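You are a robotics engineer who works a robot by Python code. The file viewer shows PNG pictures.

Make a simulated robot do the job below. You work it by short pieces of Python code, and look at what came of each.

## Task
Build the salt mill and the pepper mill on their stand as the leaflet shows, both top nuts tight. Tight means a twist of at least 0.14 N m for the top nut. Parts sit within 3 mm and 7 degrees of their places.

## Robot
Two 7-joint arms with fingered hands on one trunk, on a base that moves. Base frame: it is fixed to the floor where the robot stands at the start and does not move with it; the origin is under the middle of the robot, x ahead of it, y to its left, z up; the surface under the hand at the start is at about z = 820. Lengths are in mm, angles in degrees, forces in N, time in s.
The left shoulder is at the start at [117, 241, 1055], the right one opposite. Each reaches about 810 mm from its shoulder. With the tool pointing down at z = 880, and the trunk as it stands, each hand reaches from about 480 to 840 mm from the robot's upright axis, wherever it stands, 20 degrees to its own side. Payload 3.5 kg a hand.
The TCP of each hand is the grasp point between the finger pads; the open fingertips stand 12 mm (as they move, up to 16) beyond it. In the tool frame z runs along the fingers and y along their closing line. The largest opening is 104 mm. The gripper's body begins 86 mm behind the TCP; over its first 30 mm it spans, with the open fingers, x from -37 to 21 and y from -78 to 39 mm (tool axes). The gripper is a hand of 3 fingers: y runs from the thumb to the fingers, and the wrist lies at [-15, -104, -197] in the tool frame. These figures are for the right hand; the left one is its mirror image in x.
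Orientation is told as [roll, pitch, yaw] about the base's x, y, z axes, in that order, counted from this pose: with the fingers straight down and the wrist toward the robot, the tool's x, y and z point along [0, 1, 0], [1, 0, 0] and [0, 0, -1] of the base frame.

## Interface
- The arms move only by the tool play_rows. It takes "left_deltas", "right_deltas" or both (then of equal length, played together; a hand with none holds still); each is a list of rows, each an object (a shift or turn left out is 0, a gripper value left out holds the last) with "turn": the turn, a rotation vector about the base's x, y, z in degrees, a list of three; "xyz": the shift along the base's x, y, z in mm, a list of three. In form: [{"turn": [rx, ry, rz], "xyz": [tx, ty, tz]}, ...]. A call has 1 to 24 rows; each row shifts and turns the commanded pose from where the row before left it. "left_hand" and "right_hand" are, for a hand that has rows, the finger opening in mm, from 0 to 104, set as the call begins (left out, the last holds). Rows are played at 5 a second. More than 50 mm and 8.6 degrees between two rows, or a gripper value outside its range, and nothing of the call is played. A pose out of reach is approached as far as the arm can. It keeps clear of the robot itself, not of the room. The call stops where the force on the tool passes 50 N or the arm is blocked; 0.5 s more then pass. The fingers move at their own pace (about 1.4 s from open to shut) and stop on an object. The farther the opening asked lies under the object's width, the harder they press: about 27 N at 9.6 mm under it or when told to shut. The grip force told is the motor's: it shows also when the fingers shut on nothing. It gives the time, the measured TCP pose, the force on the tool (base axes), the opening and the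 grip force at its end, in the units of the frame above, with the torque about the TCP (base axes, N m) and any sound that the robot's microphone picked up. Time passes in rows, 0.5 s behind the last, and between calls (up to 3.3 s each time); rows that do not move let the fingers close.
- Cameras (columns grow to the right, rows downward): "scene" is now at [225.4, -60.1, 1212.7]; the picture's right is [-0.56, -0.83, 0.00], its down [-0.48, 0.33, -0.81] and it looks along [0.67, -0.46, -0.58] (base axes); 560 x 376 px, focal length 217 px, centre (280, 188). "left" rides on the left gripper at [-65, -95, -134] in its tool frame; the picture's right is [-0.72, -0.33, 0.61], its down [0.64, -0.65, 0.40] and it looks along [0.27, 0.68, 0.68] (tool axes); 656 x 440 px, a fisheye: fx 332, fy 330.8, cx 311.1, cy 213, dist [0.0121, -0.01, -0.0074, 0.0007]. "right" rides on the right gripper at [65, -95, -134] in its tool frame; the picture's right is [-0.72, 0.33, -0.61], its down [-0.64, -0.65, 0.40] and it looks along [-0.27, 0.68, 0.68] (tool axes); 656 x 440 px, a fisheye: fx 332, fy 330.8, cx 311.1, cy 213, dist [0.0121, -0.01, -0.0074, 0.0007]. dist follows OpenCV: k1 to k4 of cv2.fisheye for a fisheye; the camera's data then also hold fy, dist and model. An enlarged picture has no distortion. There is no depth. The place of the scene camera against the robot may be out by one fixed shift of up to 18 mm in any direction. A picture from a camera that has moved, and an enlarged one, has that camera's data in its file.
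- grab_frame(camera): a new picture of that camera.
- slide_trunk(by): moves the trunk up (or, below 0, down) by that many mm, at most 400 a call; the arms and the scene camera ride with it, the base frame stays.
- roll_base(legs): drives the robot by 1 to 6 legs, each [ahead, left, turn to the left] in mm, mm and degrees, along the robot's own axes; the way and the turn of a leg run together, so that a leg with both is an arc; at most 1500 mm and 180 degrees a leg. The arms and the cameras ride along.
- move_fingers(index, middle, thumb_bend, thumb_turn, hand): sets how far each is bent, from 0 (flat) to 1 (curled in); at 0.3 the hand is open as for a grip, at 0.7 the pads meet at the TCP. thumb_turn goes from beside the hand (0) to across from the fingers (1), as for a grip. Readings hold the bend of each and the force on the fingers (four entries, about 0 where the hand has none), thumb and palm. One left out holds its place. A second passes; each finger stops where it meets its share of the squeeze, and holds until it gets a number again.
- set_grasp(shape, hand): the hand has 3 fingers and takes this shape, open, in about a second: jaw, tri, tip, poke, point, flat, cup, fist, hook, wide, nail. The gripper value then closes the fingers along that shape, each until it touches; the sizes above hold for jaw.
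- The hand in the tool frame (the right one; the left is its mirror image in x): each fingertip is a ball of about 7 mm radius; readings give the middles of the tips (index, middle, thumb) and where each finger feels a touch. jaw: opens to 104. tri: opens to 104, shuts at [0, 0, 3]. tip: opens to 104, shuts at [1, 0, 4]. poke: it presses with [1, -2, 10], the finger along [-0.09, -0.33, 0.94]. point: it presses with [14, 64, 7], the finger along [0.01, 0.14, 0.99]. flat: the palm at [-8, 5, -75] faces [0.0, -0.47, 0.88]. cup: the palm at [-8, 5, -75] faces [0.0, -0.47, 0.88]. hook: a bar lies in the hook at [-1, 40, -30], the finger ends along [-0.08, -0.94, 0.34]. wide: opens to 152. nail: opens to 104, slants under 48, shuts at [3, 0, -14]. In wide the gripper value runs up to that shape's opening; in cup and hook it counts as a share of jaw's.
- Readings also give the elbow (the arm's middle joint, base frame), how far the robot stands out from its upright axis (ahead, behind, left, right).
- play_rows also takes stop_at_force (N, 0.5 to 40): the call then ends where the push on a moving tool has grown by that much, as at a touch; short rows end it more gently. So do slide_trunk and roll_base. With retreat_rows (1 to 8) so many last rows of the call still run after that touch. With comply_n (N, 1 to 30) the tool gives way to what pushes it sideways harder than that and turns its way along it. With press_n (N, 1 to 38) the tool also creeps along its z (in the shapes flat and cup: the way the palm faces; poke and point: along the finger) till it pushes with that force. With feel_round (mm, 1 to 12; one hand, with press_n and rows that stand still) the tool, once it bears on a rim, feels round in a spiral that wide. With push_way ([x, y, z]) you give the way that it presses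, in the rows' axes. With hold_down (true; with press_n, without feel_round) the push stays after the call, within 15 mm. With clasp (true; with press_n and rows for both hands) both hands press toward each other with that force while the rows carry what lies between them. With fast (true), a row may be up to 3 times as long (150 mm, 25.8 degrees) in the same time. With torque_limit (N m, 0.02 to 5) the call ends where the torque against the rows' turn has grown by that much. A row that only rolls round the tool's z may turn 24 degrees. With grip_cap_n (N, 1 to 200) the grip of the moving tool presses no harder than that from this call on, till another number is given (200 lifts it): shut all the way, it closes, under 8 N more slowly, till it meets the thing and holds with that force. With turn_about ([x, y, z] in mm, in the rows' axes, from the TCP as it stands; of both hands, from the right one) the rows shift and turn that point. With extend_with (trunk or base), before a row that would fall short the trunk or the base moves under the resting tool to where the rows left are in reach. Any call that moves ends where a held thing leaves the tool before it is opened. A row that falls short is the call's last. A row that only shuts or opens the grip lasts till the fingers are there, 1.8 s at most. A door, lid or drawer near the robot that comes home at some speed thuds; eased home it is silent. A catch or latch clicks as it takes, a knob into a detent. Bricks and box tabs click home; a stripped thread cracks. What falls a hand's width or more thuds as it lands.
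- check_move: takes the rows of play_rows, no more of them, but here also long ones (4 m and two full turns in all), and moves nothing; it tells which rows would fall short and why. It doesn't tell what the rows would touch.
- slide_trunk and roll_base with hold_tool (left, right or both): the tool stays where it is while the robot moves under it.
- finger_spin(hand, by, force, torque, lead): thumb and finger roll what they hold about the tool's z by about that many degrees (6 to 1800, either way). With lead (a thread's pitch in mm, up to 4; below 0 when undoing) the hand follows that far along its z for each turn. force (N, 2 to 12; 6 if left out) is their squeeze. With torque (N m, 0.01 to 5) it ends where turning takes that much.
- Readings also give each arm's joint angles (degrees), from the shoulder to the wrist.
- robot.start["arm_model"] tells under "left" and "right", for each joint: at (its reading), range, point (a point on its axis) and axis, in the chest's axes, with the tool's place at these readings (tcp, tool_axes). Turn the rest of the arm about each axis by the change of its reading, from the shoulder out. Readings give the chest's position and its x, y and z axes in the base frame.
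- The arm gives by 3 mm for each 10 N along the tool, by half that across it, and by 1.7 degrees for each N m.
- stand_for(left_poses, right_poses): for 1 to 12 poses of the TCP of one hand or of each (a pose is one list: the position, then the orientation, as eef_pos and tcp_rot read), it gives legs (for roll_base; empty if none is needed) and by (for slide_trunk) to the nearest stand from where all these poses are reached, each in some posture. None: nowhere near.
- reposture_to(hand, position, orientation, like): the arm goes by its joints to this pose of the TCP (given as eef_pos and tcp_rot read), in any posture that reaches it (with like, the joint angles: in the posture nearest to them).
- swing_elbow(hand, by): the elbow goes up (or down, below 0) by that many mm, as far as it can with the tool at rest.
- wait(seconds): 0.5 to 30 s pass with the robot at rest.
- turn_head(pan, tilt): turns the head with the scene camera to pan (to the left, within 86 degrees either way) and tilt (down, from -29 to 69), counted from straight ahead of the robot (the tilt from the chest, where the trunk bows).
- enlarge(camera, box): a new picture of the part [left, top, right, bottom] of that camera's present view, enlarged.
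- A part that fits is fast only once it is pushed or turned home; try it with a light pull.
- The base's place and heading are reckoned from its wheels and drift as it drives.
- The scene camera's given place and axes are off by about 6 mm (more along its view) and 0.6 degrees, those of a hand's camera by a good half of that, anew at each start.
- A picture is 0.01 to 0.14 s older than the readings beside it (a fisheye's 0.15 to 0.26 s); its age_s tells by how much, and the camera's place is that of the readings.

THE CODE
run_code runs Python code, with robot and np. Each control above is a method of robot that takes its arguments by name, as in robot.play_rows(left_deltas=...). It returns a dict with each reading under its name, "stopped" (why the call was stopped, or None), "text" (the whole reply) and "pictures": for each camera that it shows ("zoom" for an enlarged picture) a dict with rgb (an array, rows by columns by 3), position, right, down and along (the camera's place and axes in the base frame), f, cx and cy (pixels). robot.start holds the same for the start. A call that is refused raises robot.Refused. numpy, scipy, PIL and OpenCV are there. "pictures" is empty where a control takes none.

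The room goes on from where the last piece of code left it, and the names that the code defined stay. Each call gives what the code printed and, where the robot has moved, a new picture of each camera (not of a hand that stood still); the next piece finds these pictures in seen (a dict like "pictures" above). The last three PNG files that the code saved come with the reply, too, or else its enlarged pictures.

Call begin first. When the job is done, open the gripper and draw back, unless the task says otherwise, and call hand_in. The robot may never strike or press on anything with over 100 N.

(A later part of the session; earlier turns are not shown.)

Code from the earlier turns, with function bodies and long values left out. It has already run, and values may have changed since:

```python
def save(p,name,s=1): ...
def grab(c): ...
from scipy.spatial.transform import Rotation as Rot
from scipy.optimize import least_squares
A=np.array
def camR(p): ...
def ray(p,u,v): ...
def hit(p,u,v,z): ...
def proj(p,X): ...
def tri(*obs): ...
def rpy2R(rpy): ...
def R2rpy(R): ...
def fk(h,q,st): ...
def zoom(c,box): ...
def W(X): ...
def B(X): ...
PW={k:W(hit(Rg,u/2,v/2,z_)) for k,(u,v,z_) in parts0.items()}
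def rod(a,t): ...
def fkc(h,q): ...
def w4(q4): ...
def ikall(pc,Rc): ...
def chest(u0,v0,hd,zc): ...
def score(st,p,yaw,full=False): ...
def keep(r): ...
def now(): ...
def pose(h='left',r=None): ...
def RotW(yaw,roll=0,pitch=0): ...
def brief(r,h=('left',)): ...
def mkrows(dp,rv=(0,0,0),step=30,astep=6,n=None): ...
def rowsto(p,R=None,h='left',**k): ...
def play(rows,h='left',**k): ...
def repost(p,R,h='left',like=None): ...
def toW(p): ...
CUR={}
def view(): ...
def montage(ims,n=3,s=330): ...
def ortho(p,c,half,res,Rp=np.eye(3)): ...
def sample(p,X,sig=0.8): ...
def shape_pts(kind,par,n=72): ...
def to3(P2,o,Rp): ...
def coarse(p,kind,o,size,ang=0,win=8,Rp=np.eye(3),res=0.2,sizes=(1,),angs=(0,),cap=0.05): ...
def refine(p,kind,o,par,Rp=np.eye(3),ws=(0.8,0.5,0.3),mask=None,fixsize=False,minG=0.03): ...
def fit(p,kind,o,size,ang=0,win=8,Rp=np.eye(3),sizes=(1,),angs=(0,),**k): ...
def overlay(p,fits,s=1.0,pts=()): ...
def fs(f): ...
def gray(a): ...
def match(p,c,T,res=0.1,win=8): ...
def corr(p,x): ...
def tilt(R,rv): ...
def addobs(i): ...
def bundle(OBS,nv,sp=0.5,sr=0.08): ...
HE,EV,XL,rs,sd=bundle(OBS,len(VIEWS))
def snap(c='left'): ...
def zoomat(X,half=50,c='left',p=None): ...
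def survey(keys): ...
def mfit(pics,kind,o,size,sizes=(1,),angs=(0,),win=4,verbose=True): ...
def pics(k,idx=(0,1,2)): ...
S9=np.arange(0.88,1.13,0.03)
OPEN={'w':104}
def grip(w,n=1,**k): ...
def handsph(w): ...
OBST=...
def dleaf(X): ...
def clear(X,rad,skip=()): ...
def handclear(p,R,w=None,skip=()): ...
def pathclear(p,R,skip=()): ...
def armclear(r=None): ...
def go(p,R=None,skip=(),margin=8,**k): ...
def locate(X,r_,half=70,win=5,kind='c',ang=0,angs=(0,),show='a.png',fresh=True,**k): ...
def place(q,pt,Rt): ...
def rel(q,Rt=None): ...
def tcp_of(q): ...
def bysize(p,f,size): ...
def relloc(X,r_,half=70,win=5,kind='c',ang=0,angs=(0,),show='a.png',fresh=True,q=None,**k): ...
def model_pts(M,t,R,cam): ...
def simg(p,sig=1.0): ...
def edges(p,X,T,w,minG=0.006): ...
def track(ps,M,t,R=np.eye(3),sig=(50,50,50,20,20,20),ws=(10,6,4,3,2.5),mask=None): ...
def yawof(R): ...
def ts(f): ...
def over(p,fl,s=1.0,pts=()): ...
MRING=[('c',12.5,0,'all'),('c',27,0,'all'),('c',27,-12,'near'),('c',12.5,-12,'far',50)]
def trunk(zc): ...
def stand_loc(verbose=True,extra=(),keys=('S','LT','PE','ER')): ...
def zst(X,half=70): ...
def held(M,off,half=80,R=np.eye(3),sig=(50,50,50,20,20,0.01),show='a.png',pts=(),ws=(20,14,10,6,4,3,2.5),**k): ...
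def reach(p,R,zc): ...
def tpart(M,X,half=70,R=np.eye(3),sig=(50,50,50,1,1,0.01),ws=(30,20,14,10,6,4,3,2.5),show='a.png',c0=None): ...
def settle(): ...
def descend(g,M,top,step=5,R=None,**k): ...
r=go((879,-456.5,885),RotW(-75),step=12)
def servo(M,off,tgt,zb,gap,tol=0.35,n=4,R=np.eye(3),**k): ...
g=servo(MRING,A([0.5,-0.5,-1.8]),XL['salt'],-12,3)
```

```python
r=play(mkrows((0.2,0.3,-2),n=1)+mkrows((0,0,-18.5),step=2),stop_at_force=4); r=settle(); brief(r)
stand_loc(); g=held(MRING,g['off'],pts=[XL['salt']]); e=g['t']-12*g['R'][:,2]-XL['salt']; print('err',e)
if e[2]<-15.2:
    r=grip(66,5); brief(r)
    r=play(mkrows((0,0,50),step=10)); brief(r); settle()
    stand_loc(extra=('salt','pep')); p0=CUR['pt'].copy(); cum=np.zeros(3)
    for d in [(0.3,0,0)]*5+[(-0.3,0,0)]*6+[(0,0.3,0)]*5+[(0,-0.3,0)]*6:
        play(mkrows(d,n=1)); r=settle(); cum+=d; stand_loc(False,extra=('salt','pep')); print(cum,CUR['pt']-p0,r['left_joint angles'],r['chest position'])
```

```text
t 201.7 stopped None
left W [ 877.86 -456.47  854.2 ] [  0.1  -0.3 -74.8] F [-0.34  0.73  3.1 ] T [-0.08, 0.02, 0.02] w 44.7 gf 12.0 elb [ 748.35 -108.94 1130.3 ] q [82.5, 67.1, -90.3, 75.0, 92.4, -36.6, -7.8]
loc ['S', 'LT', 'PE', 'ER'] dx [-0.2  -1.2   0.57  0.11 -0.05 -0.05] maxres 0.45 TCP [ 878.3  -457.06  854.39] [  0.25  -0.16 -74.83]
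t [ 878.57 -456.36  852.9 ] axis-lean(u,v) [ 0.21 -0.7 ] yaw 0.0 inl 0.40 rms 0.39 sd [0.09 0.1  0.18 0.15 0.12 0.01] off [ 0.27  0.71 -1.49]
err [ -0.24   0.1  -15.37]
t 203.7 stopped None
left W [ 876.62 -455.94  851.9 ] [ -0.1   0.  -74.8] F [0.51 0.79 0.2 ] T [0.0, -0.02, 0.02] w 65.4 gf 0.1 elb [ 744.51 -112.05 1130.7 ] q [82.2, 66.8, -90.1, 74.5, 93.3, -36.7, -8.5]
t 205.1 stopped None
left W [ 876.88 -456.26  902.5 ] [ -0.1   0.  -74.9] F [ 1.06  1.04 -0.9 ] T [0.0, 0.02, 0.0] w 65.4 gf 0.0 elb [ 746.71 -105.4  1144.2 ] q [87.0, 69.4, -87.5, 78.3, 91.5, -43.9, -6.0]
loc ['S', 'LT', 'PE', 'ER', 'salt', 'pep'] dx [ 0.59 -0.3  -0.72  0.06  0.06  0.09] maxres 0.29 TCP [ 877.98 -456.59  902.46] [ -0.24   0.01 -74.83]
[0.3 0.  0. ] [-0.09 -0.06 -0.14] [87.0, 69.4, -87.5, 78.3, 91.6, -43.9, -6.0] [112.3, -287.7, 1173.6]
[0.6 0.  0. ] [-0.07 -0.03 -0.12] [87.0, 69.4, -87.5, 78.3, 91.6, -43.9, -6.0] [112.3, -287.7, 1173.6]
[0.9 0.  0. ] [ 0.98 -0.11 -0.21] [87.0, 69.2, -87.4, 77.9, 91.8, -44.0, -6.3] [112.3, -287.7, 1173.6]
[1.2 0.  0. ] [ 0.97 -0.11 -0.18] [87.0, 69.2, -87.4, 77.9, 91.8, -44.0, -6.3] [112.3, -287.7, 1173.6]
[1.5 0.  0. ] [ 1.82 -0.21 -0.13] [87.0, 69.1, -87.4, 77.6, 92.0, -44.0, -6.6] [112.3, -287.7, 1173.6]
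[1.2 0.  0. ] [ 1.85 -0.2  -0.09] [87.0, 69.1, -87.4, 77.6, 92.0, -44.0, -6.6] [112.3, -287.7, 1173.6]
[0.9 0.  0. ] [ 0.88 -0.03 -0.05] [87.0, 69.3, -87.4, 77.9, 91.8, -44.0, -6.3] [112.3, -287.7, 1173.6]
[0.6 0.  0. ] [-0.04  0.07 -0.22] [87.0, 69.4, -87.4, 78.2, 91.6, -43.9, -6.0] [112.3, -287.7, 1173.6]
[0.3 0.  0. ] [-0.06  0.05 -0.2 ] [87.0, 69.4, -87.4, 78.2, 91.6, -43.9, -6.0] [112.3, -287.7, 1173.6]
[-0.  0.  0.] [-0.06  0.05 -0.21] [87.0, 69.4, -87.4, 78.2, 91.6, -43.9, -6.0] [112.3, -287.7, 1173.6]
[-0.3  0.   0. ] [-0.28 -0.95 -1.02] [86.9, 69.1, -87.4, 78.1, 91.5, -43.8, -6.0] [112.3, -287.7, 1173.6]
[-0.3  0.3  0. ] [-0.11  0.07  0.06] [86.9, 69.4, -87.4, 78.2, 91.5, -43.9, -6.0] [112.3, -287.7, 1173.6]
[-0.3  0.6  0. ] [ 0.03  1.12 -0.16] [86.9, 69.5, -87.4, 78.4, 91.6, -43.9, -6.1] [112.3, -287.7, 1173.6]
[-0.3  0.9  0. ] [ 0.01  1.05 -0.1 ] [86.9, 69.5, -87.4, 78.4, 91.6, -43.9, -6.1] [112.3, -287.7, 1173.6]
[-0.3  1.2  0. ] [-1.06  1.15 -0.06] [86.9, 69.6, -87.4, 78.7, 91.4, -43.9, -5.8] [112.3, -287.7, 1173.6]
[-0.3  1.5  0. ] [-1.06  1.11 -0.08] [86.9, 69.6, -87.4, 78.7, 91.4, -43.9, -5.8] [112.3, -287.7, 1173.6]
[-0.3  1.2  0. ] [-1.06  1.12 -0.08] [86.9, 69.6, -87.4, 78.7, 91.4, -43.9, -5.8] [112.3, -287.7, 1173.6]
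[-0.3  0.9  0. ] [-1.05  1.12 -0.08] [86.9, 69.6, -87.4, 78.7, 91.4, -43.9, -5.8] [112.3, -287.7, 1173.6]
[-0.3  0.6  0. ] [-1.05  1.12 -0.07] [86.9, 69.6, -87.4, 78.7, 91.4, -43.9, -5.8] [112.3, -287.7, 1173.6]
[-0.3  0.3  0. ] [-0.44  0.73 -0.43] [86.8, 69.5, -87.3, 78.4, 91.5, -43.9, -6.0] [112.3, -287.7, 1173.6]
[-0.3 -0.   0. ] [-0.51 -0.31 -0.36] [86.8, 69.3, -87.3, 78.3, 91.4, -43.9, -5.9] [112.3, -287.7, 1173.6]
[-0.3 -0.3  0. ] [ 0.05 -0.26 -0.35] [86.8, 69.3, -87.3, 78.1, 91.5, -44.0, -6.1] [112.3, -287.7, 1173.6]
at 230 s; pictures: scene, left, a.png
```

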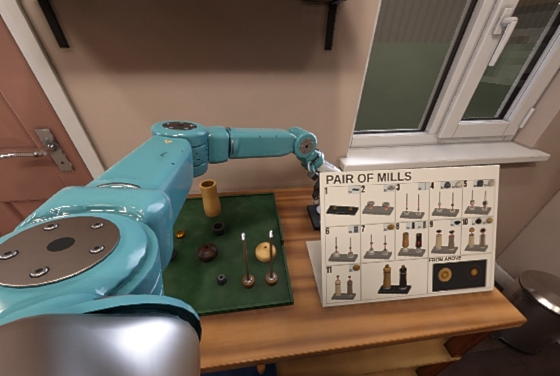

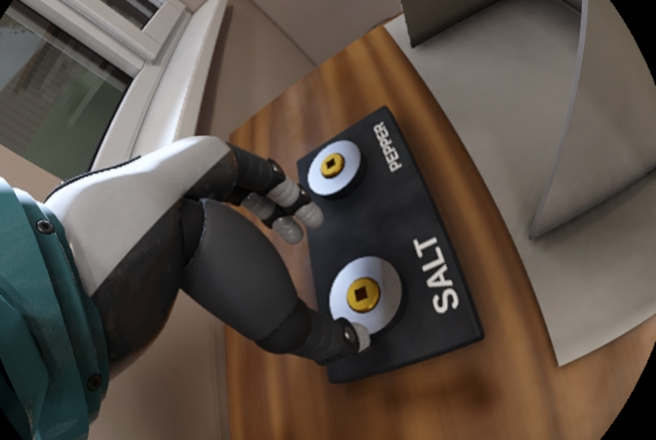

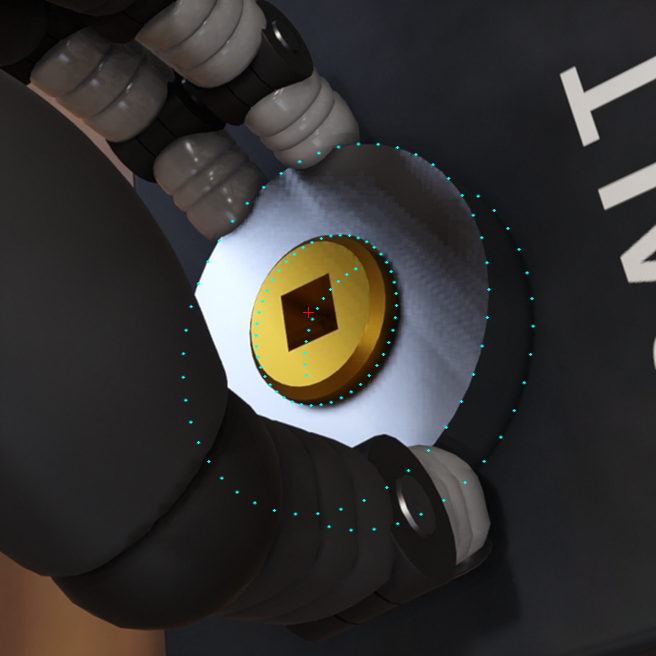

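```python
r=go((880,-400,960),RotW(-80)); r=go((850,-260,1040),RotW(-100)); r=trunk(1290)
SHV=[]
def shview():
    settle(); p=snap(); v={'full':p}
    for k,(u,w) in (('sh1',(660,-205)),('sh2',(660,-261))):
        v[k+'top']=zoomat(A([u,w,990]),45); v[k+'bot']=zoomat(A([u,w,850]),45)
    SHV.append(v); return v
r=go((760,-240,1040),RotW(-120)); brief(r); v1=shview()
r=go((700,-170,1045),RotW(-100)); brief(r); v2=shview()
snap('scene'); zs1=zoomat(A([660,-233,990]),31,'scene'); zs2=zoomat(A([660,-233,850]),31,'scene')
save(montage([v[k] for v in SHV for k in ('sh1top','sh1bot','sh2top','sh2bot')],4,380),'a.png'); save(np.hstack([zs1['rgb'],zs2['rgb']]),'b.png',1.2)
```

```text
t 236.7 stopped None
left W [ 759.93 -240.25 1038.1 ] [  -0.2    0.  -119.8] F [-1.03  0.07  0.  ] T [-0.02, 0.01, 0.03] w 65.4 gf 0.0 elb [ 684.28   75.79 1293.8 ] q [81.0, 100.6, -89.0, 103.9, 124.4, -59.8, -67.9]
t 238.6 stopped None
left W [ 700.34 -169.95 1043.9 ] [  0.2   0.1 -99.9] F [0.24 0.44 0.1 ] T [-0.03, 0.02, 0.05] w 65.4 gf 0.0 elb [ 597.92  162.08 1326.1 ] q [80.0, 124.1, -93.7, 128.2, 114.8, -44.7, -49.2]
at 239 s; pictures: scene, right, left, a.png, b.png
```

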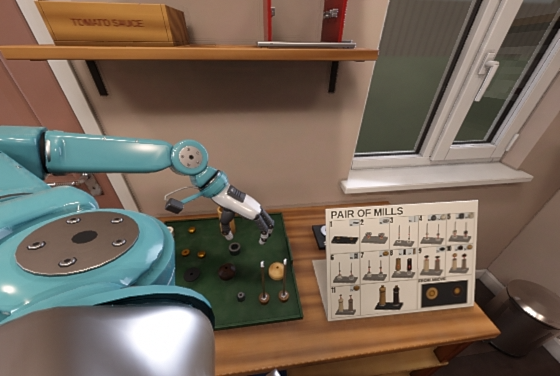

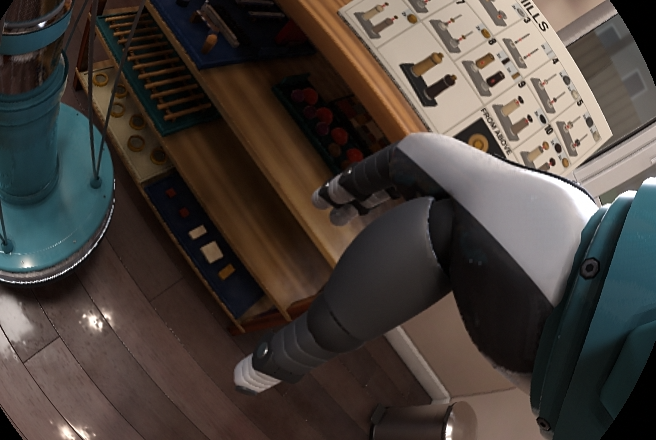

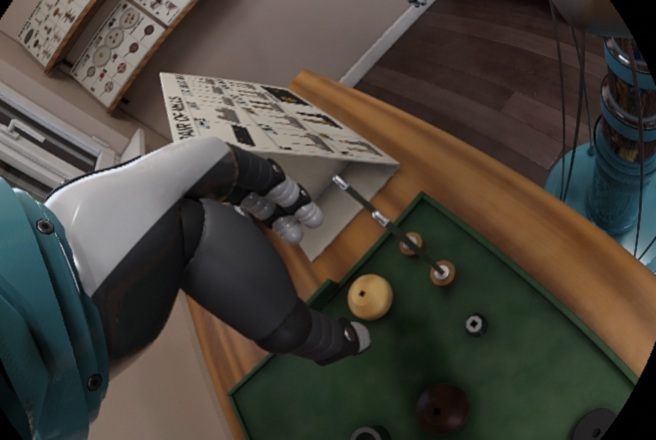

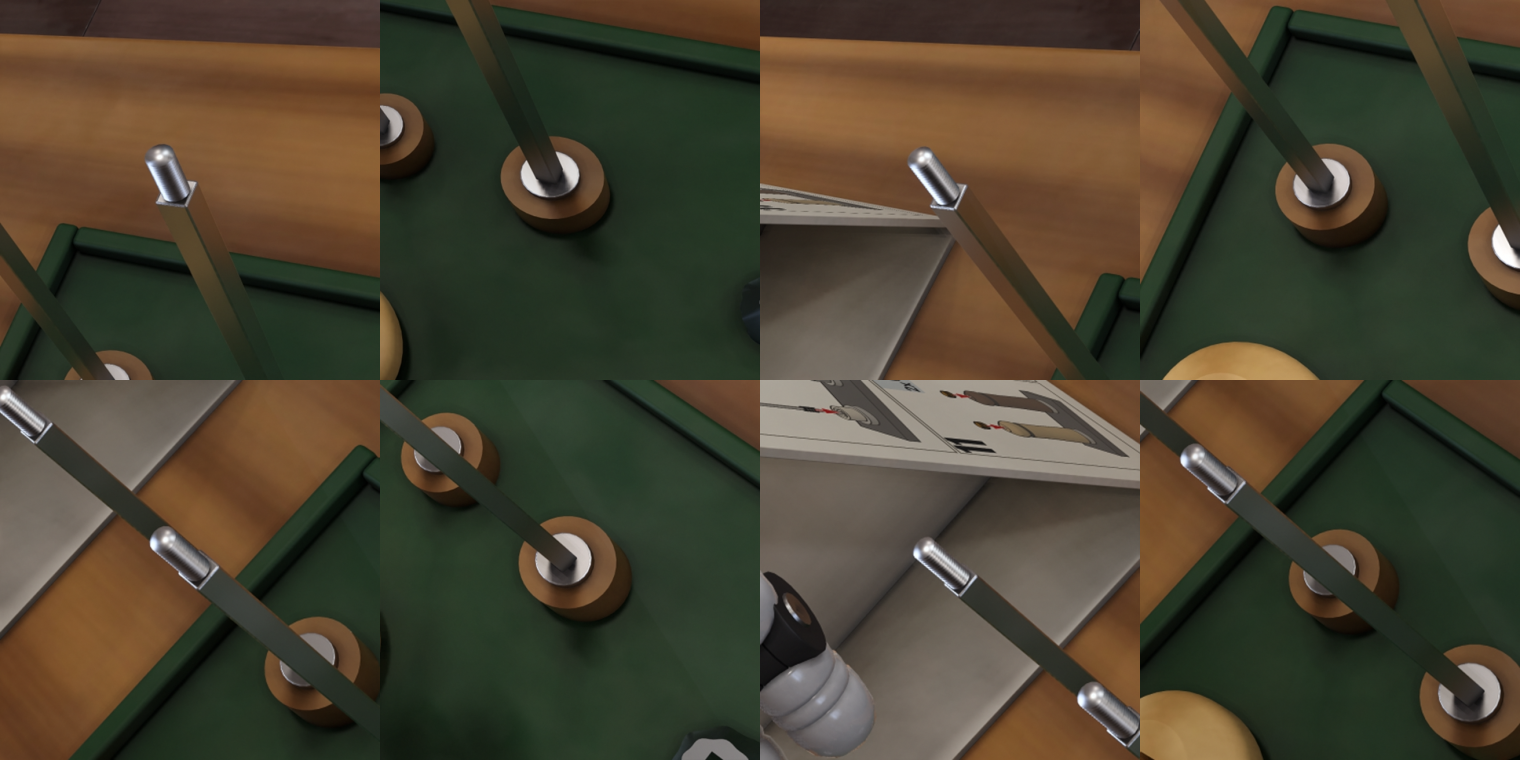

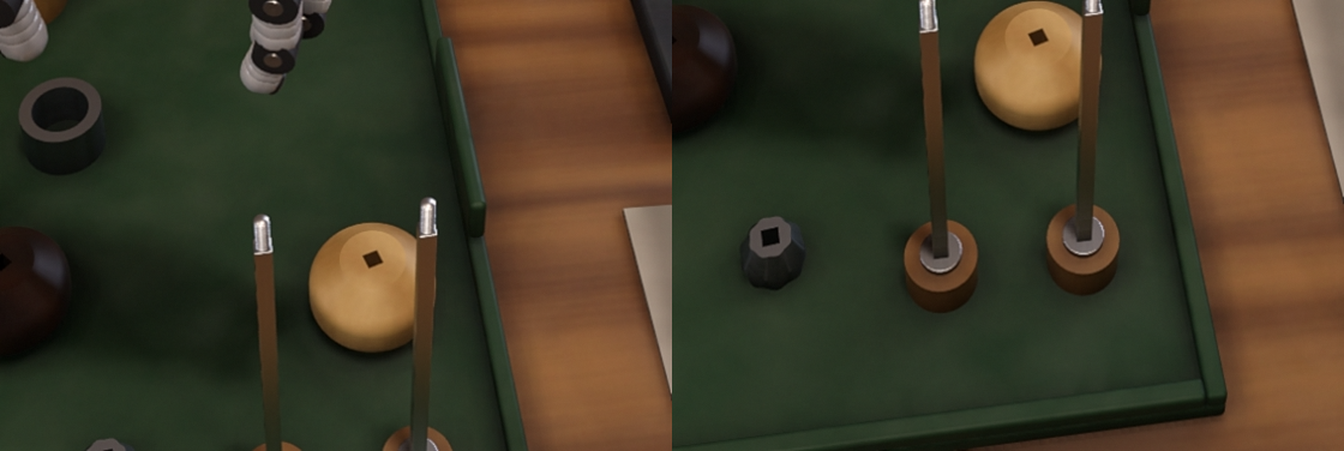

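```python
s=656/380
def mp(i,j,u,v): return (u-380*j)*s,(v-380*i)*s
print('sh1 tip',*tri((v1['sh1top'],*mp(0,0,160,158)),(v2['sh1top'],*mp(1,0,163,540))))
print('sh1 shoulder',*tri((v1['sh1top'],*mp(0,0,177,194)),(v2['sh1top'],*mp(1,0,200,573))))
print('sh2 tip',*tri((v1['sh2top'],*mp(0,2,920,159)),(v2['sh2top'],*mp(1,2,924,548))))
print('sh2 shoulder',*tri((v1['sh2top'],*mp(0,2,950,197)),(v2['sh2top'],*mp(1,2,961,583))))
for k,c in (('sh1bot',(660,-205,846)),('sh2bot',(660,-261,846))):
    mfit([v[k] for v in SHV],'c',c,8,S9,win=5); mfit([v[k] for v in SHV],'c',A(c)-A([0,0,2]),15,S9,win=5)
ims=[ortho(v[k],c,8,0.04) for v in SHV for k,c in (('sh1top',(660,-205,990)),('sh2top',(660,-261,990)))]
save(montage(ims,4,380),'a.png')
```

```text
sh1 tip [ 658.05 -204.31 1001.62] [0.7, 0.7]
sh1 shoulder [ 658.11 -204.14  988.12] [1.0, 1.0]
sh2 tip [ 658.67 -259.22 1001.83] [0.8, 0.8]
sh2 shoulder [ 659.07 -258.35  988.92] [1.0, 1.0]
    [ 657.99 -204.26  847.98] [1.0, 1.0] [(np.float64(7.87), np.float64(0.0), 0.85), (np.float64(7.93), np.float64(0.0), 0.85)]
    [ 657.94 -204.3   845.12] [1.0, 1.0] [(np.float64(13.99), np.float64(0.0), 0.91), (np.float64(13.98), np.float64(0.0), 0.94)]
    [ 658.77 -259.05  848.17] [1.0, 1.0] [(np.float64(7.92), np.float64(0.0), 0.8), (np.float64(7.98), np.float64(0.0), 0.58)]
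    [ 658.71 -259.08  845.32] [1.0, 1.0] [(np.float64(13.99), np.float64(0.0), 0.93), (np.float64(13.97), np.float64(0.0), 0.82)]
at 239 s; pictures: a.png
```

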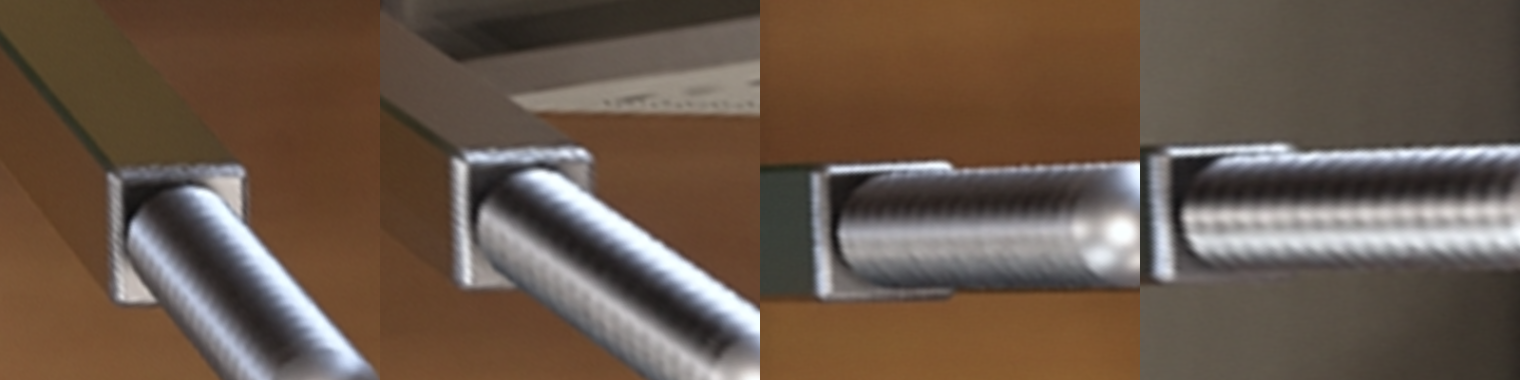

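```python
OBST['sh1']=(658,-204.3,4.5,1004.5);OBST['sh2']=(658.7,-259,4.5,1004.5)
for k in ('sh2','sh1'):
    u,v=OBST[k][:2]
    print(k,handclear((u,v,981),RotW(-90),22,skip=(k,)),[[int(reach((u,v,z_),RotW(-90),zc)) for z_ in (981,1040)] for zc in (1290,1350,1420)])
r=trunk(1360); brief(r)
r=grip(22,6)
r=go((658.7,-259,1030),RotW(-90),step=15); brief(r); settle()
def shaftM(zs=(-60,-20)):
    M=[('c',8,-140.5,'all'),('s',5.8,0),('sil',2.5,1,2.5,13)]
    return M
MSH=shaftM()
g=tpart(MSH,A([658.7,-259,988.5]),half=90,sig=(50,50,1,0.3,0.3,1),ws=(14,10,6,4,3,2.5))
```

```text
sh2 (np.float64(4.69972013137345), 'sh1') [[9, 5], [18, 12], [29, 20]]
sh1 (np.float64(9.263392226295043), 'sh2') [[7, 3], [16, 9], [27, 18]]
t 241.0 stopped None
left W [ 700.51 -170.31 1043.6 ] [   0.2    0.1 -100. ] F [-0.13  0.05 -0.6 ] T [-0.01, 0.03, 0.02] w 65.4 gf 0.0 elb [ 623.21  147.61 1373.5 ] q [77.6, 116.2, -106.1, 122.9, 111.6, -33.4, -52.9]
t 245.1 stopped None
left W [ 659.62 -261.76 1030.8 ] [ -0.1  -0.2 -90.2] F [ 0.76 -0.2   0.7 ] T [0.03, 0.01, -0.05] w 23.5 gf 0.0 elb [ 677.18   94.1  1359.7 ] q [72.6, 101.2, -103.3, 131.8, 61.2, -26.8, 13.0]
t [  0.31  -1.86 -49.86] axis-lean(u,v) [ 0.22 -0.53] yaw 2.7 inl 0.76 rms 0.31 sd [0.26 0.41 0.77 0.07 0.05 1.2 ] W [ 659.8  -262.44  982.44]
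at 246 s; pictures: scene, right, left, a.png
```

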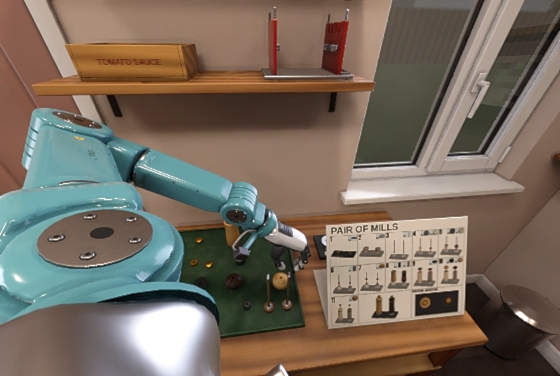

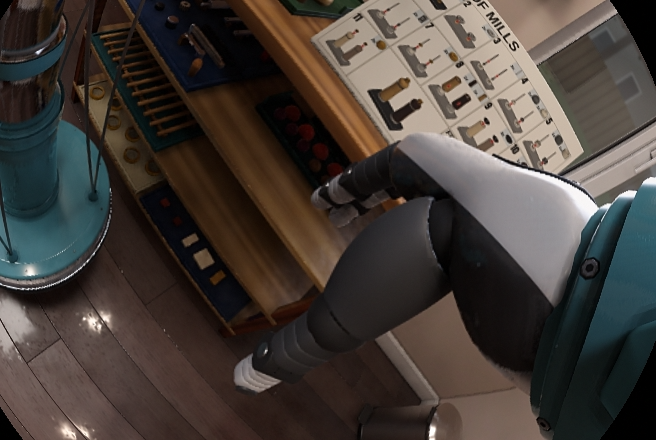

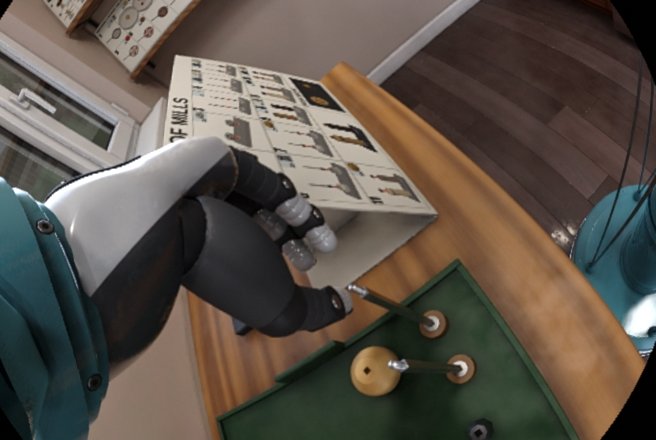

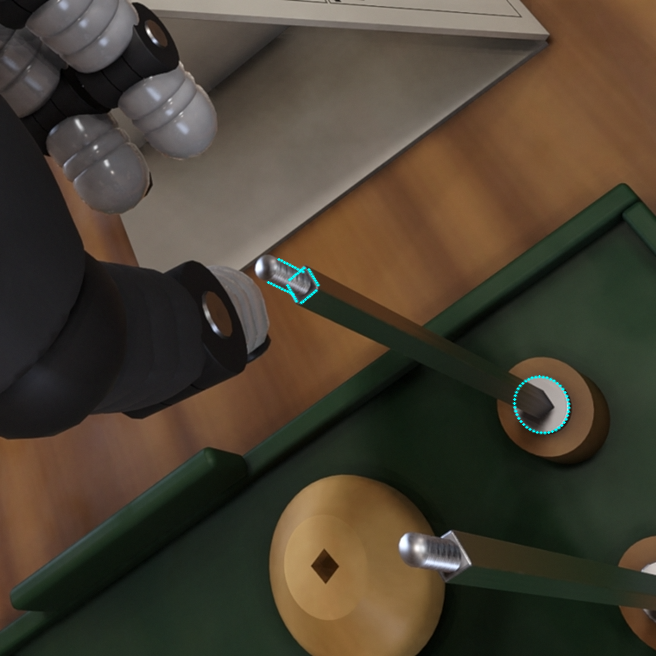

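```python
_mp=model_pts
def model_pts(M,t,R,cam):
    c=R.T@(cam-t); M2=[]
    for m in M:
        if m[0]=='bar':
            _,a,z0,z1=m[:4]; cs=A([[1,1],[1,-1],[-1,-1],[-1,1]])*a/2; d=cs-c[:2]; an=np.arctan2(d[:,0]*-c[1]-d[:,1]*-c[0],d@-c[:2])
            for i in (an.argmin(),an.argmax()): M2.append(('l',(*cs[i],z0),(*cs[i],z1),m[4] if len(m)>4 else 40))
        else: M2.append(m)
    return _mp(M2,t,R,cam)
MSH=[('c',8,-140.5,'all'),('s',5.8,0),('sil',2.5,1,2.5,13),('bar',5.85,-135,-2)]
g=tpart(MSH,A([658.7,-259,988.5]),half=90,sig=(50,50,0.3,0.02,0.02,0.3),ws=(14,10,6,4,3,2.5))
d=g['t']-A([0,0,7]); print(d)
r=play(mkrows((d[0],d[1],-12),step=5),stop_at_force=3); settle()
g=tpart(MSH,g['W'],half=90,sig=(50,50,0.3,0.02,0.02,0.3),ws=(14,10,6,4,3,2.5))
d=g['t']-A([0,0,7]); print(d)
if g['inl']>0.4 and np.hypot(*d[:2])<3:
    r=play(mkrows(d,step=4),stop_at_force=3); brief(r); settle()
    g=tpart(MSH,g['W'],half=100,sig=(50,50,0.3,0.02,0.02,0.3),ws=(14,10,6,4,3,2.5))
snap('scene'); save(zoomat(A([660,-259,980]),31,'scene'),'b.png',1.2)
```

```text
t [  0.24  -1.76 -49.66] axis-lean(u,v) [ 0.21 -0.51] yaw 1.4 inl 0.80 rms 0.26 sd [0.22 0.34 0.65 0.06 0.05 0.77] W [ 659.74 -262.34  982.63]
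[  0.24  -1.76 -56.66]
t [  0.79  -1.07 -37.21] axis-lean(u,v) [ 0.31 -0.61] yaw 0.7 inl 0.78 rms 0.27 sd [0.11 0.17 0.29 0.04 0.03 0.7 ] W [ 660.06 -262.31  982.71]
[  0.79  -1.07 -44.21]
t 250.4 stopped None
left W [ 659.82 -261.    974.9 ] [ -0.1   0.1 -90.1] F [ 0.08 -0.18  0.4 ] T [0.01, -0.04, 0.02] w 23.5 gf 0.1 elb [ 692.87   61.15 1344.6 ] q [70.2, 93.6, -111.8, 124.9, 41.4, -19.3, 29.3]
t [ 1.03 -0.99  9.17] axis-lean(u,v) [ 0.54 -0.9 ] yaw -0.1 inl 0.64 rms 0.35 sd [0.24 0.37 0.48 0.08 0.05 0.35] W [ 660.23 -263.35  983.76]
at 251 s; pictures: scene, left, a.png, b.png
```

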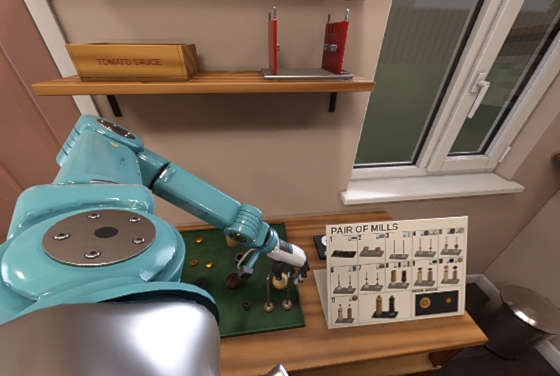

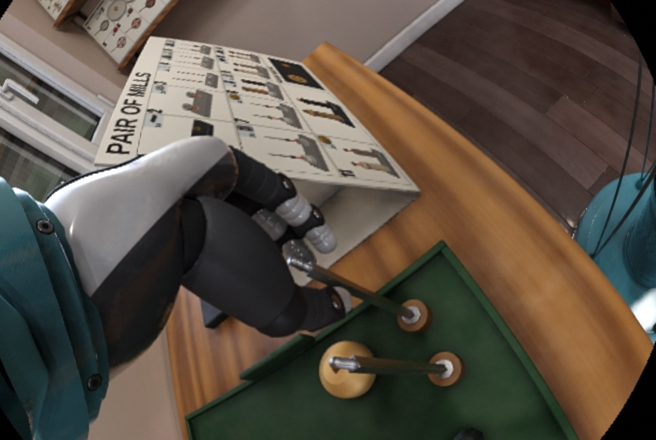

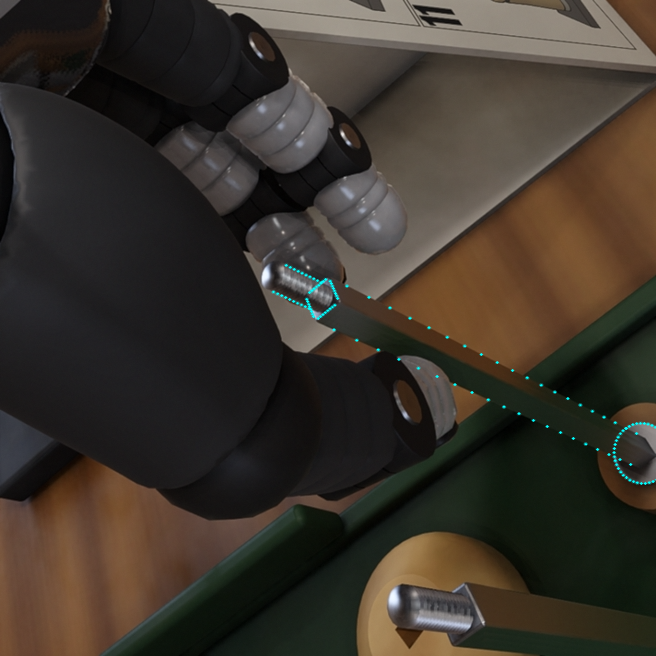

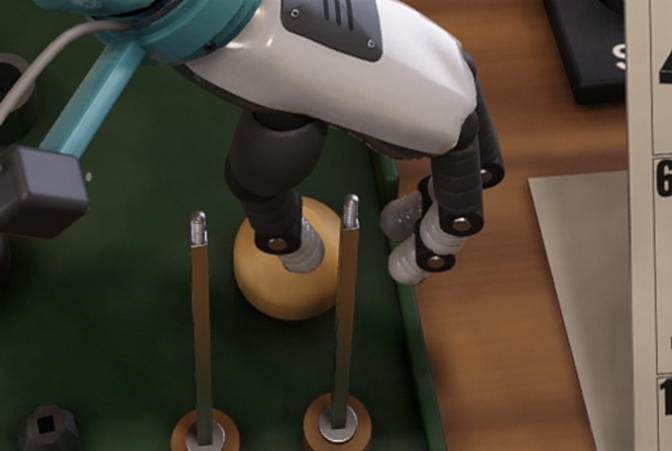

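```python
def track(ps,M,t,R=np.eye(3),sig=(50,50,50,20,20,20),ws=(10,6,4,3,2.5),mask=None,t0=None):
    if isinstance(ps,dict): ps=[ps]
    t0=A(t,float);R0_=R.copy();x=np.zeros(6);sig=A(sig,float)
    def PR(x): return t0+x[:3],Rot.from_rotvec(np.radians(x[3:])).as_matrix()@R0_
    for w in ws:
        t,R=PR(x);D=[];tot=0;c=max(1,w/3)
        for p in ps:
            L,T=model_pts(M,t,R,A(p['position'])); e,n,ok=edges(p,t+L@R.T,T@R.T,w); tot+=len(L)
            if mask is not None: ok&=mask(p,e)
            D.append((p,L[ok],e[ok],n[ok]))
        def raw(x):
            t,R=PR(x); return np.concatenate([((np.atleast_2d(proj(p,t+L@R.T))-e)*n).sum(1) for p,L,e,n in D if len(L)])
        def res(x):
            r=raw(x)/0.5; return np.r_[np.sign(r)*c*np.sqrt(np.log1p((r/c)**2))*0.5,x/sig]
        s=least_squares(res,x,x_scale=np.minimum(sig,1)); x=s.x
    t,R=PR(x); rr=raw(x); sd=np.sqrt(np.diag(np.linalg.inv(s.jac.T@s.jac)))
    return dict(t=t,R=R,inl=(abs(rr)<0.8).sum()/tot,rms=float(np.sqrt(np.mean(rr[abs(rr)<0.8]**2))),sd=sd,M=M)
MSH=[('c',8,-140.5,'all'),('s',5.8,0),('sil',2.5,1,2.5,13),('bar',6.0,-135,-2)]
settle(); p=snap(); pt,Rt=tcp_of(p)
qs=[rel(zoomat(A([659,-260,z_]),55)) for z_ in (975,865)]
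for sg in ((50,50,0.5,0.05,0.05,0.3),(50,50,50,2,2,0.3)):
    g=track(qs,MSH,A([-0.8,1.7,13.6]),sig=sg,ws=(14,10,6,4,3,2.5)); print(ts(g),g['t']+pt)
    save(np.hstack([over(q,[g]) for q in qs]),'a.png' if sg[2]<1 else 'b.png')
```

```text
t [-1.32  2.86 13.87] axis-lean(u,v) [ 0.06 -0.04] yaw 0.2 inl 0.25 rms 0.42 sd [0.1  0.16 0.21 0.04 0.03 0.28] [ 657.9  -259.49  988.56]
t [ 2.36 -3.1   7.12] axis-lean(u,v) [ 1.02 -1.57] yaw 0.1 inl 0.36 rms 0.39 sd [0.24 0.36 0.47 0.09 0.06 0.29] [ 661.58 -265.46  981.81]
at 252 s; pictures: scene, a.png, b.png
```

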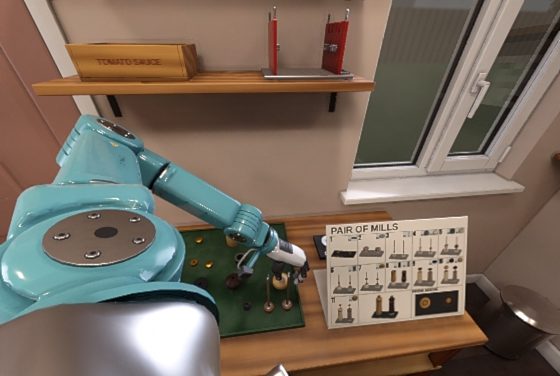

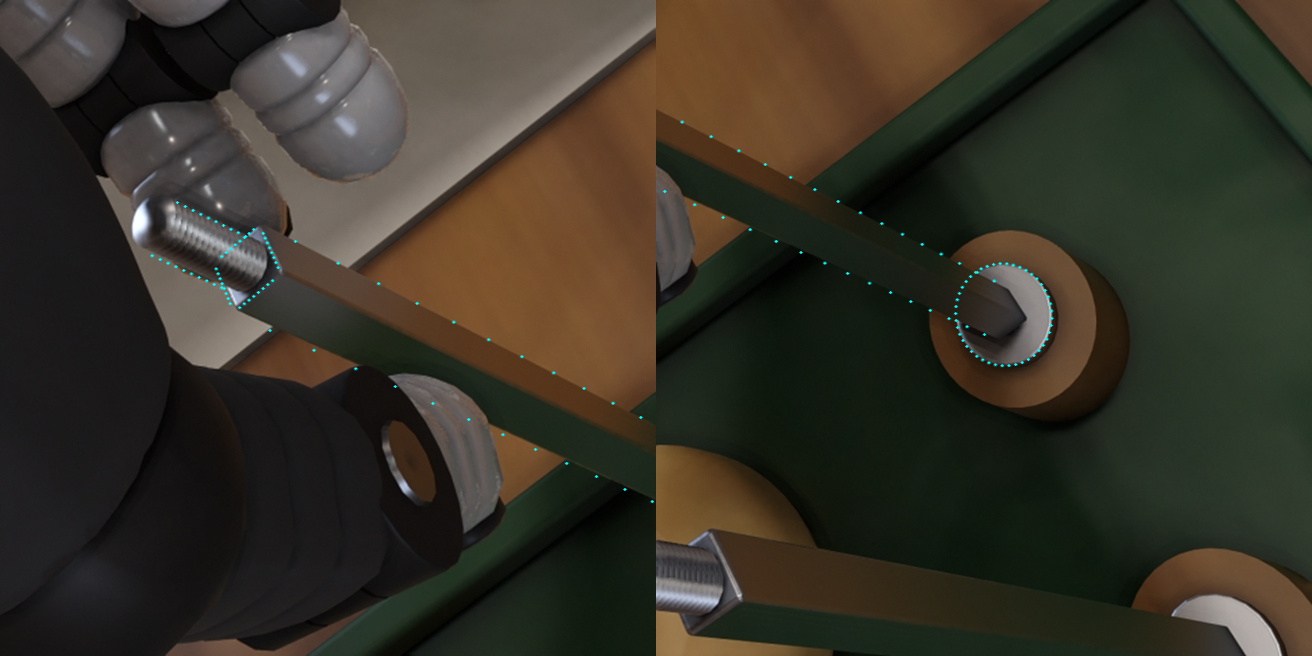

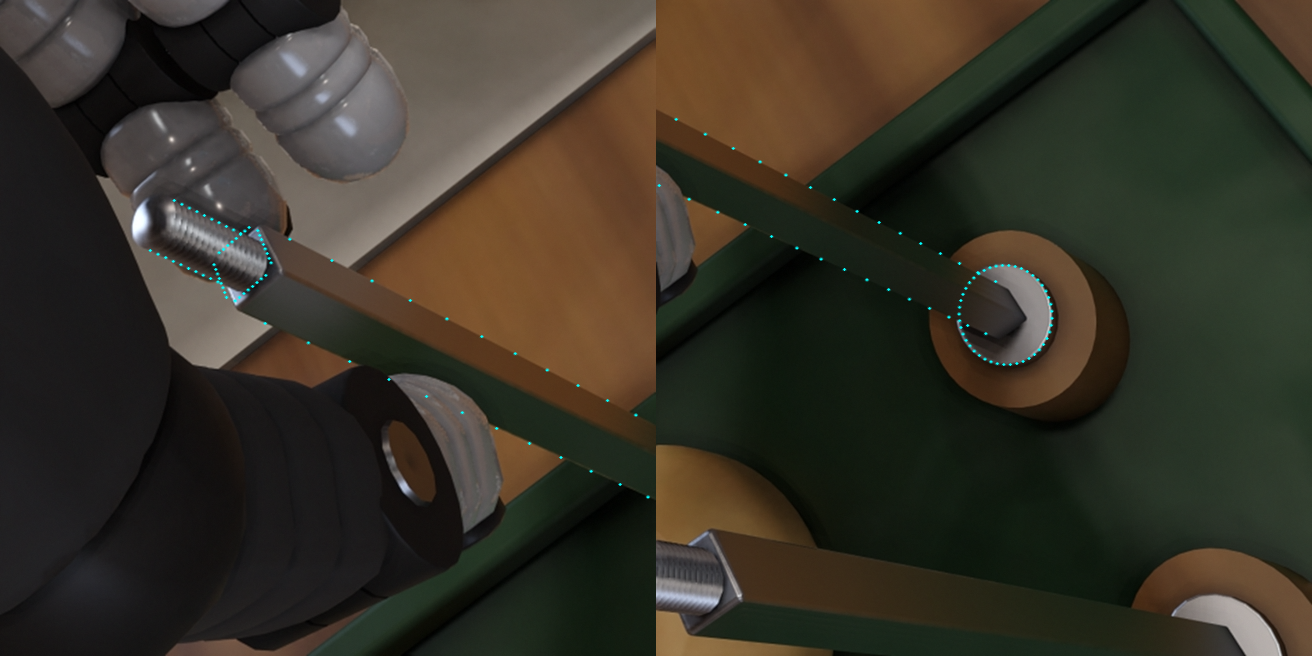

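```python
r=play(mkrows((-1.2,2.5,0),n=2)); settle()
def shaft_rays(zf,show='a.png',X=None,size=7.95):
    """flange centre relative to the TCP, on the plane zf"""
    p=snap(); pt,Rt=tcp_of(p); X=A([0,0,zf]) if X is None else X
    q=rel(zoomat(pt+X,50)); f=fit(q,'c',X,size,win=8); f['X']=bysize(q,f,size); print('flange',fs(f),'bysize',f['X'])
    q2=rel(zoomat(pt+A([0,0,5]),55))
    if show: save(np.hstack([q2['rgb'],overlay(q,[f])]),show)
    return f,q,q2
f,q,q2=shaft_rays(-126.7)
r=grip(0,1,grip_cap_n=10); OPEN['w']=5; brief(r); print(r['left_fingertips'],r['left_finger forces']); settle()
f,q,q2=shaft_rays(-126.7,'b.png')
r=play(mkrows((0,0,30),step=3),stop_at_force=4); r=settle(); brief(r); print(r['left_fingertips'],r['left_finger forces'])
f,q,q2=shaft_rays(-126.7,'c.png')
```

```text
flange [  -0.88   -0.22 -126.7 ] size 7.92 ang 0.0 inl 0.84 bysize [  -0.61   -0.65 -127.84]
t 254.9 stopped None
left W [ 658.3  -259.39  975.3 ] [ -0.1   0.1 -90.1] F [ 0.47  0.88 -0.3 ] T [0.04, -0.04, -0.02] w 0.2 gf 6.8 elb [ 692.07   62.87 1346.6 ] q [70.0, 94.2, -111.9, 125.3, 41.0, -19.1, 29.3]
[[-7.9, 2.0, 3.8], [8.5, 3.5, 1.7], [-0.8, -3.9, 1.0]] [2.8, 2.5, 0.1, 0.0, 2.5, 0.0]
flange [  -1.03   -1.35 -126.7 ] size 7.94 ang 0.0 inl 0.82 bysize [  -0.97   -1.46 -126.98]
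t 258.7 stopped None
left W [ 657.79 -260.18 1003.4 ] [ -0.1   0.1 -90.1] F [ 0.71 -0.11 -0.1 ] T [0.02, 0.0, 0.05] w 0.0 gf 7.0 elb [ 682.91   79.68 1354.3 ] q [69.8, 97.8, -106.3, 128.9, 51.9, -22.9, 20.1]
[[-8.3, 0.5, 3.8], [9.2, 2.5, 2.8], [0.3, -1.6, 1.1]] [0.8, 2.5, 0.0, 0.0, 0.1, 0.1]
flange [  -4.02    7.23 -126.7 ] size 7.63 ang 0.0 inl 0.35 bysize [  -1.47    3.36 -137.89]
at 259 s; pictures: scene, left, a.png, b.png, c.png
```

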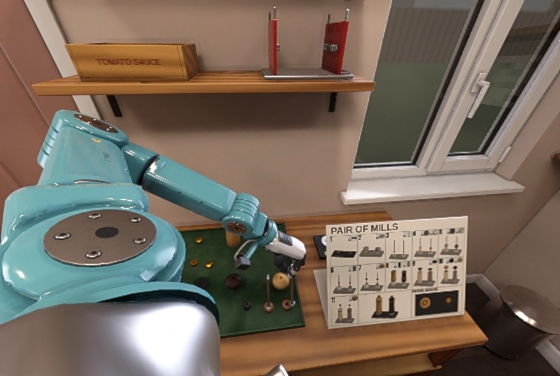

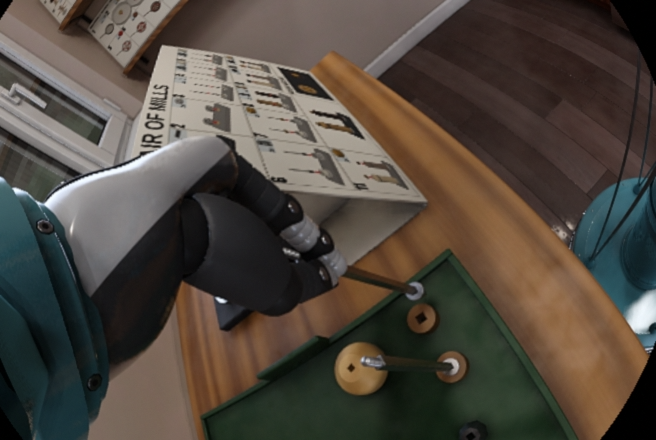

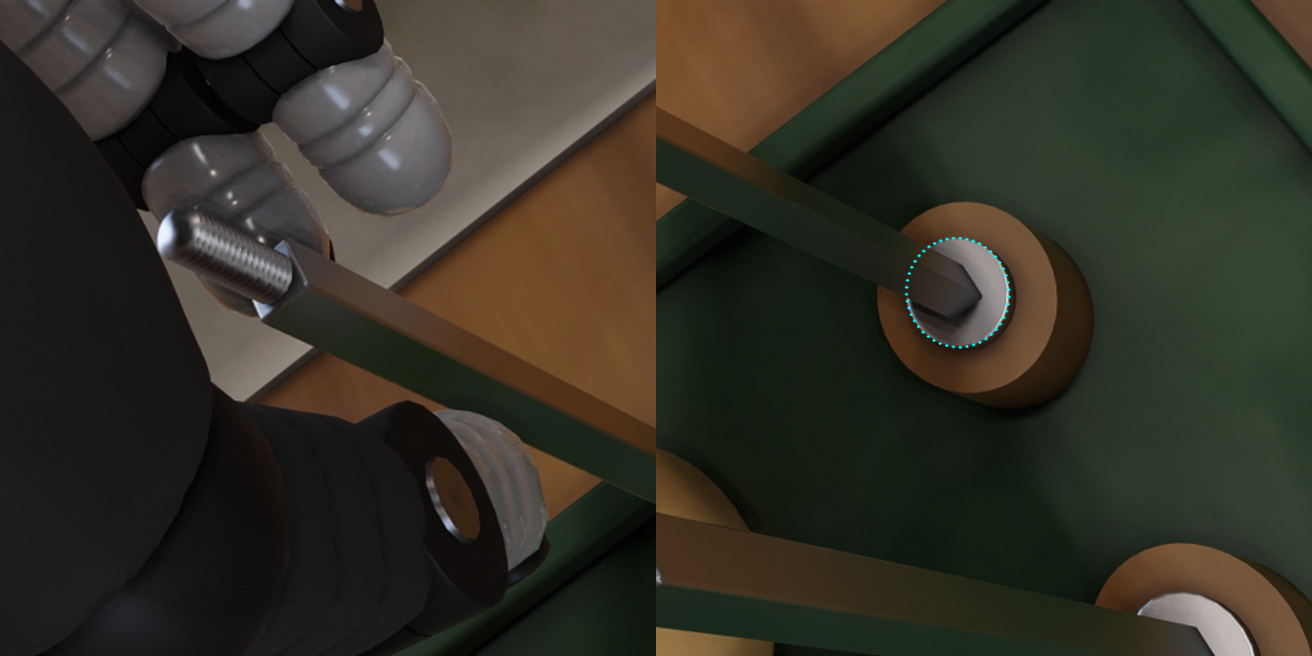

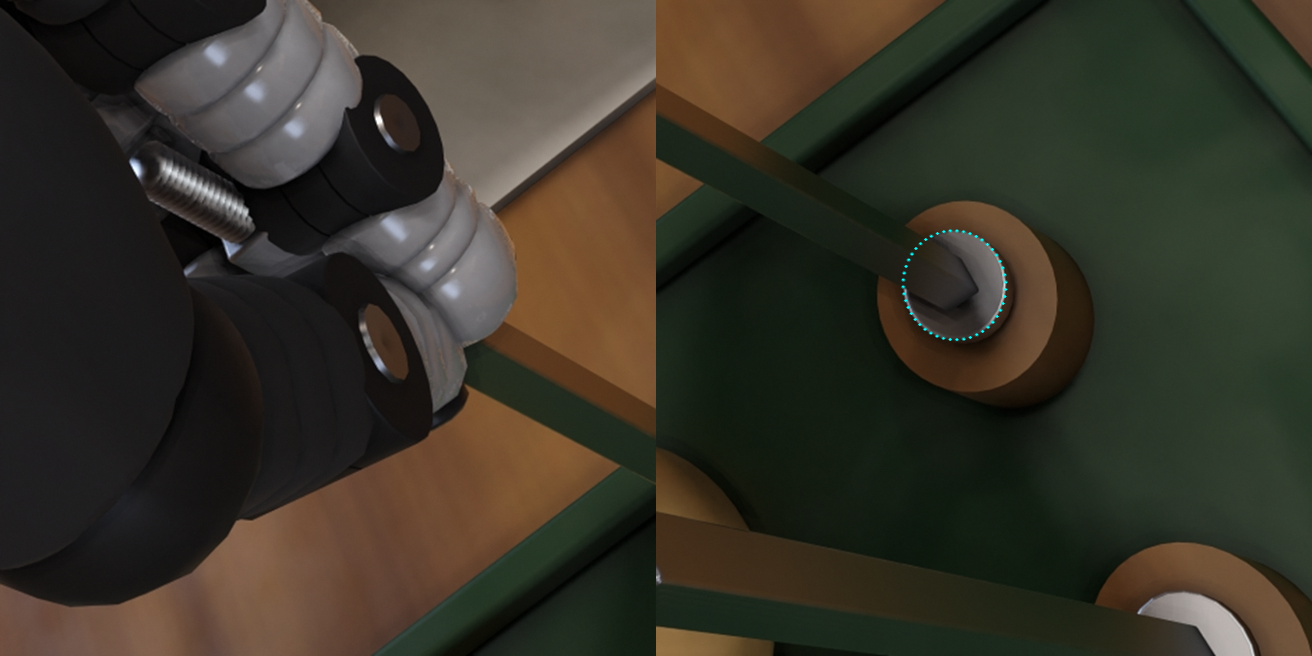

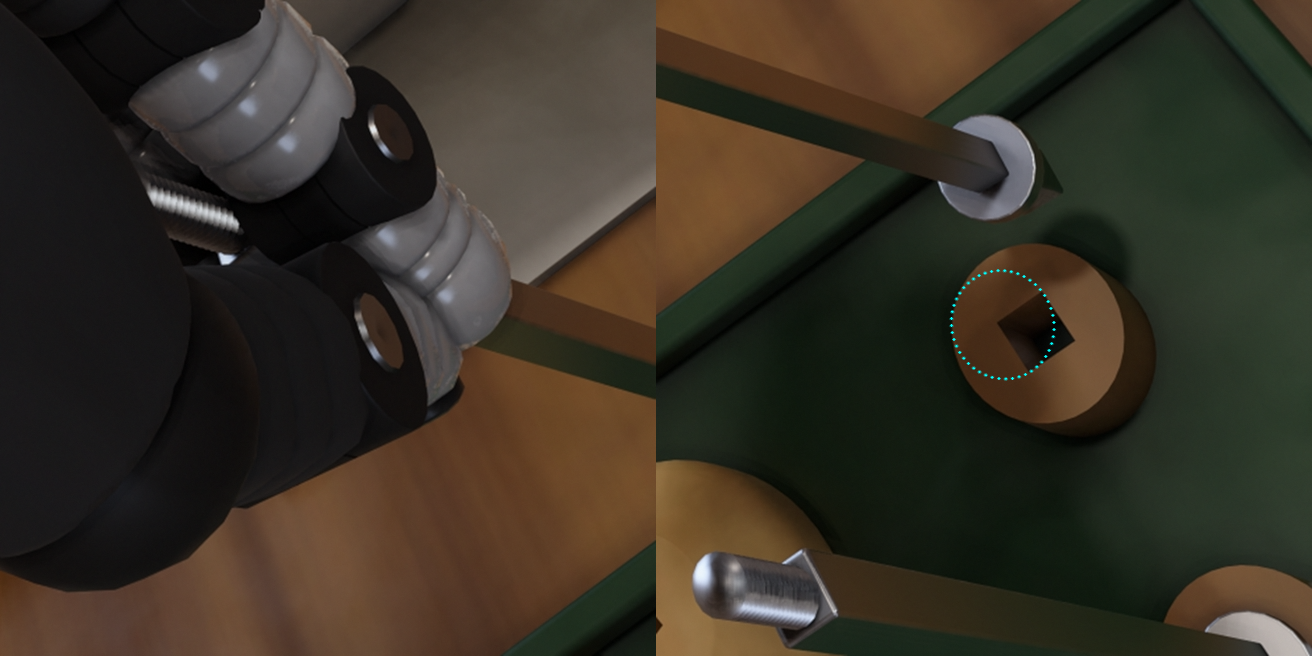

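```python
q_old=q
X=hit(q,987-656,167,-126.7); f=fit(q,'c',X,7.95,win=3); print(fs(f),bysize(q,f,7.95))
r=keep(robot.wait(seconds=2)); brief(r); print(r['left_fingertips'],r['left_finger forces'],r['left_bend'])
f,q,q2=shaft_rays(-126.7,'a.png',X=X)
snap('scene'); z1=zoomat(A([660,-265,985]),31,'scene'); z2=zoomat(A([655,-265,880]),31,'scene'); save(np.hstack([z1['rgb'],z2['rgb']]),'b.png',1.2)
```

```text
[ -14.77  -13.32 -126.7 ] size 7.94 ang 0.0 inl 0.62 [ -14.71  -13.46 -127.04]
t 260.7 stopped None
left W [ 657.79 -260.18 1003.4 ] [ -0.1   0.1 -90.1] F [-0.34  0.73 -0.7 ] T [0.0, -0.01, -0.01] w 0.0 gf 6.5 elb [ 682.91   79.68 1354.3 ] q [69.8, 97.8, -106.3, 128.9, 51.9, -22.9, 20.1]
[[-8.3, 0.5, 3.8], [9.2, 2.5, 2.8], [0.3, -1.6, 1.1]] [0.8, 2.5, 0.1, 0.1, 0.1, 0.1] [0.71, 0.71, 0.72, 1.0]
flange [ -14.8   -12.73 -126.7 ] size 7.93 ang 0.0 inl 0.64 bysize [ -14.69  -12.96 -127.26]
at 261 s; pictures: scene, a.png, b.png
```

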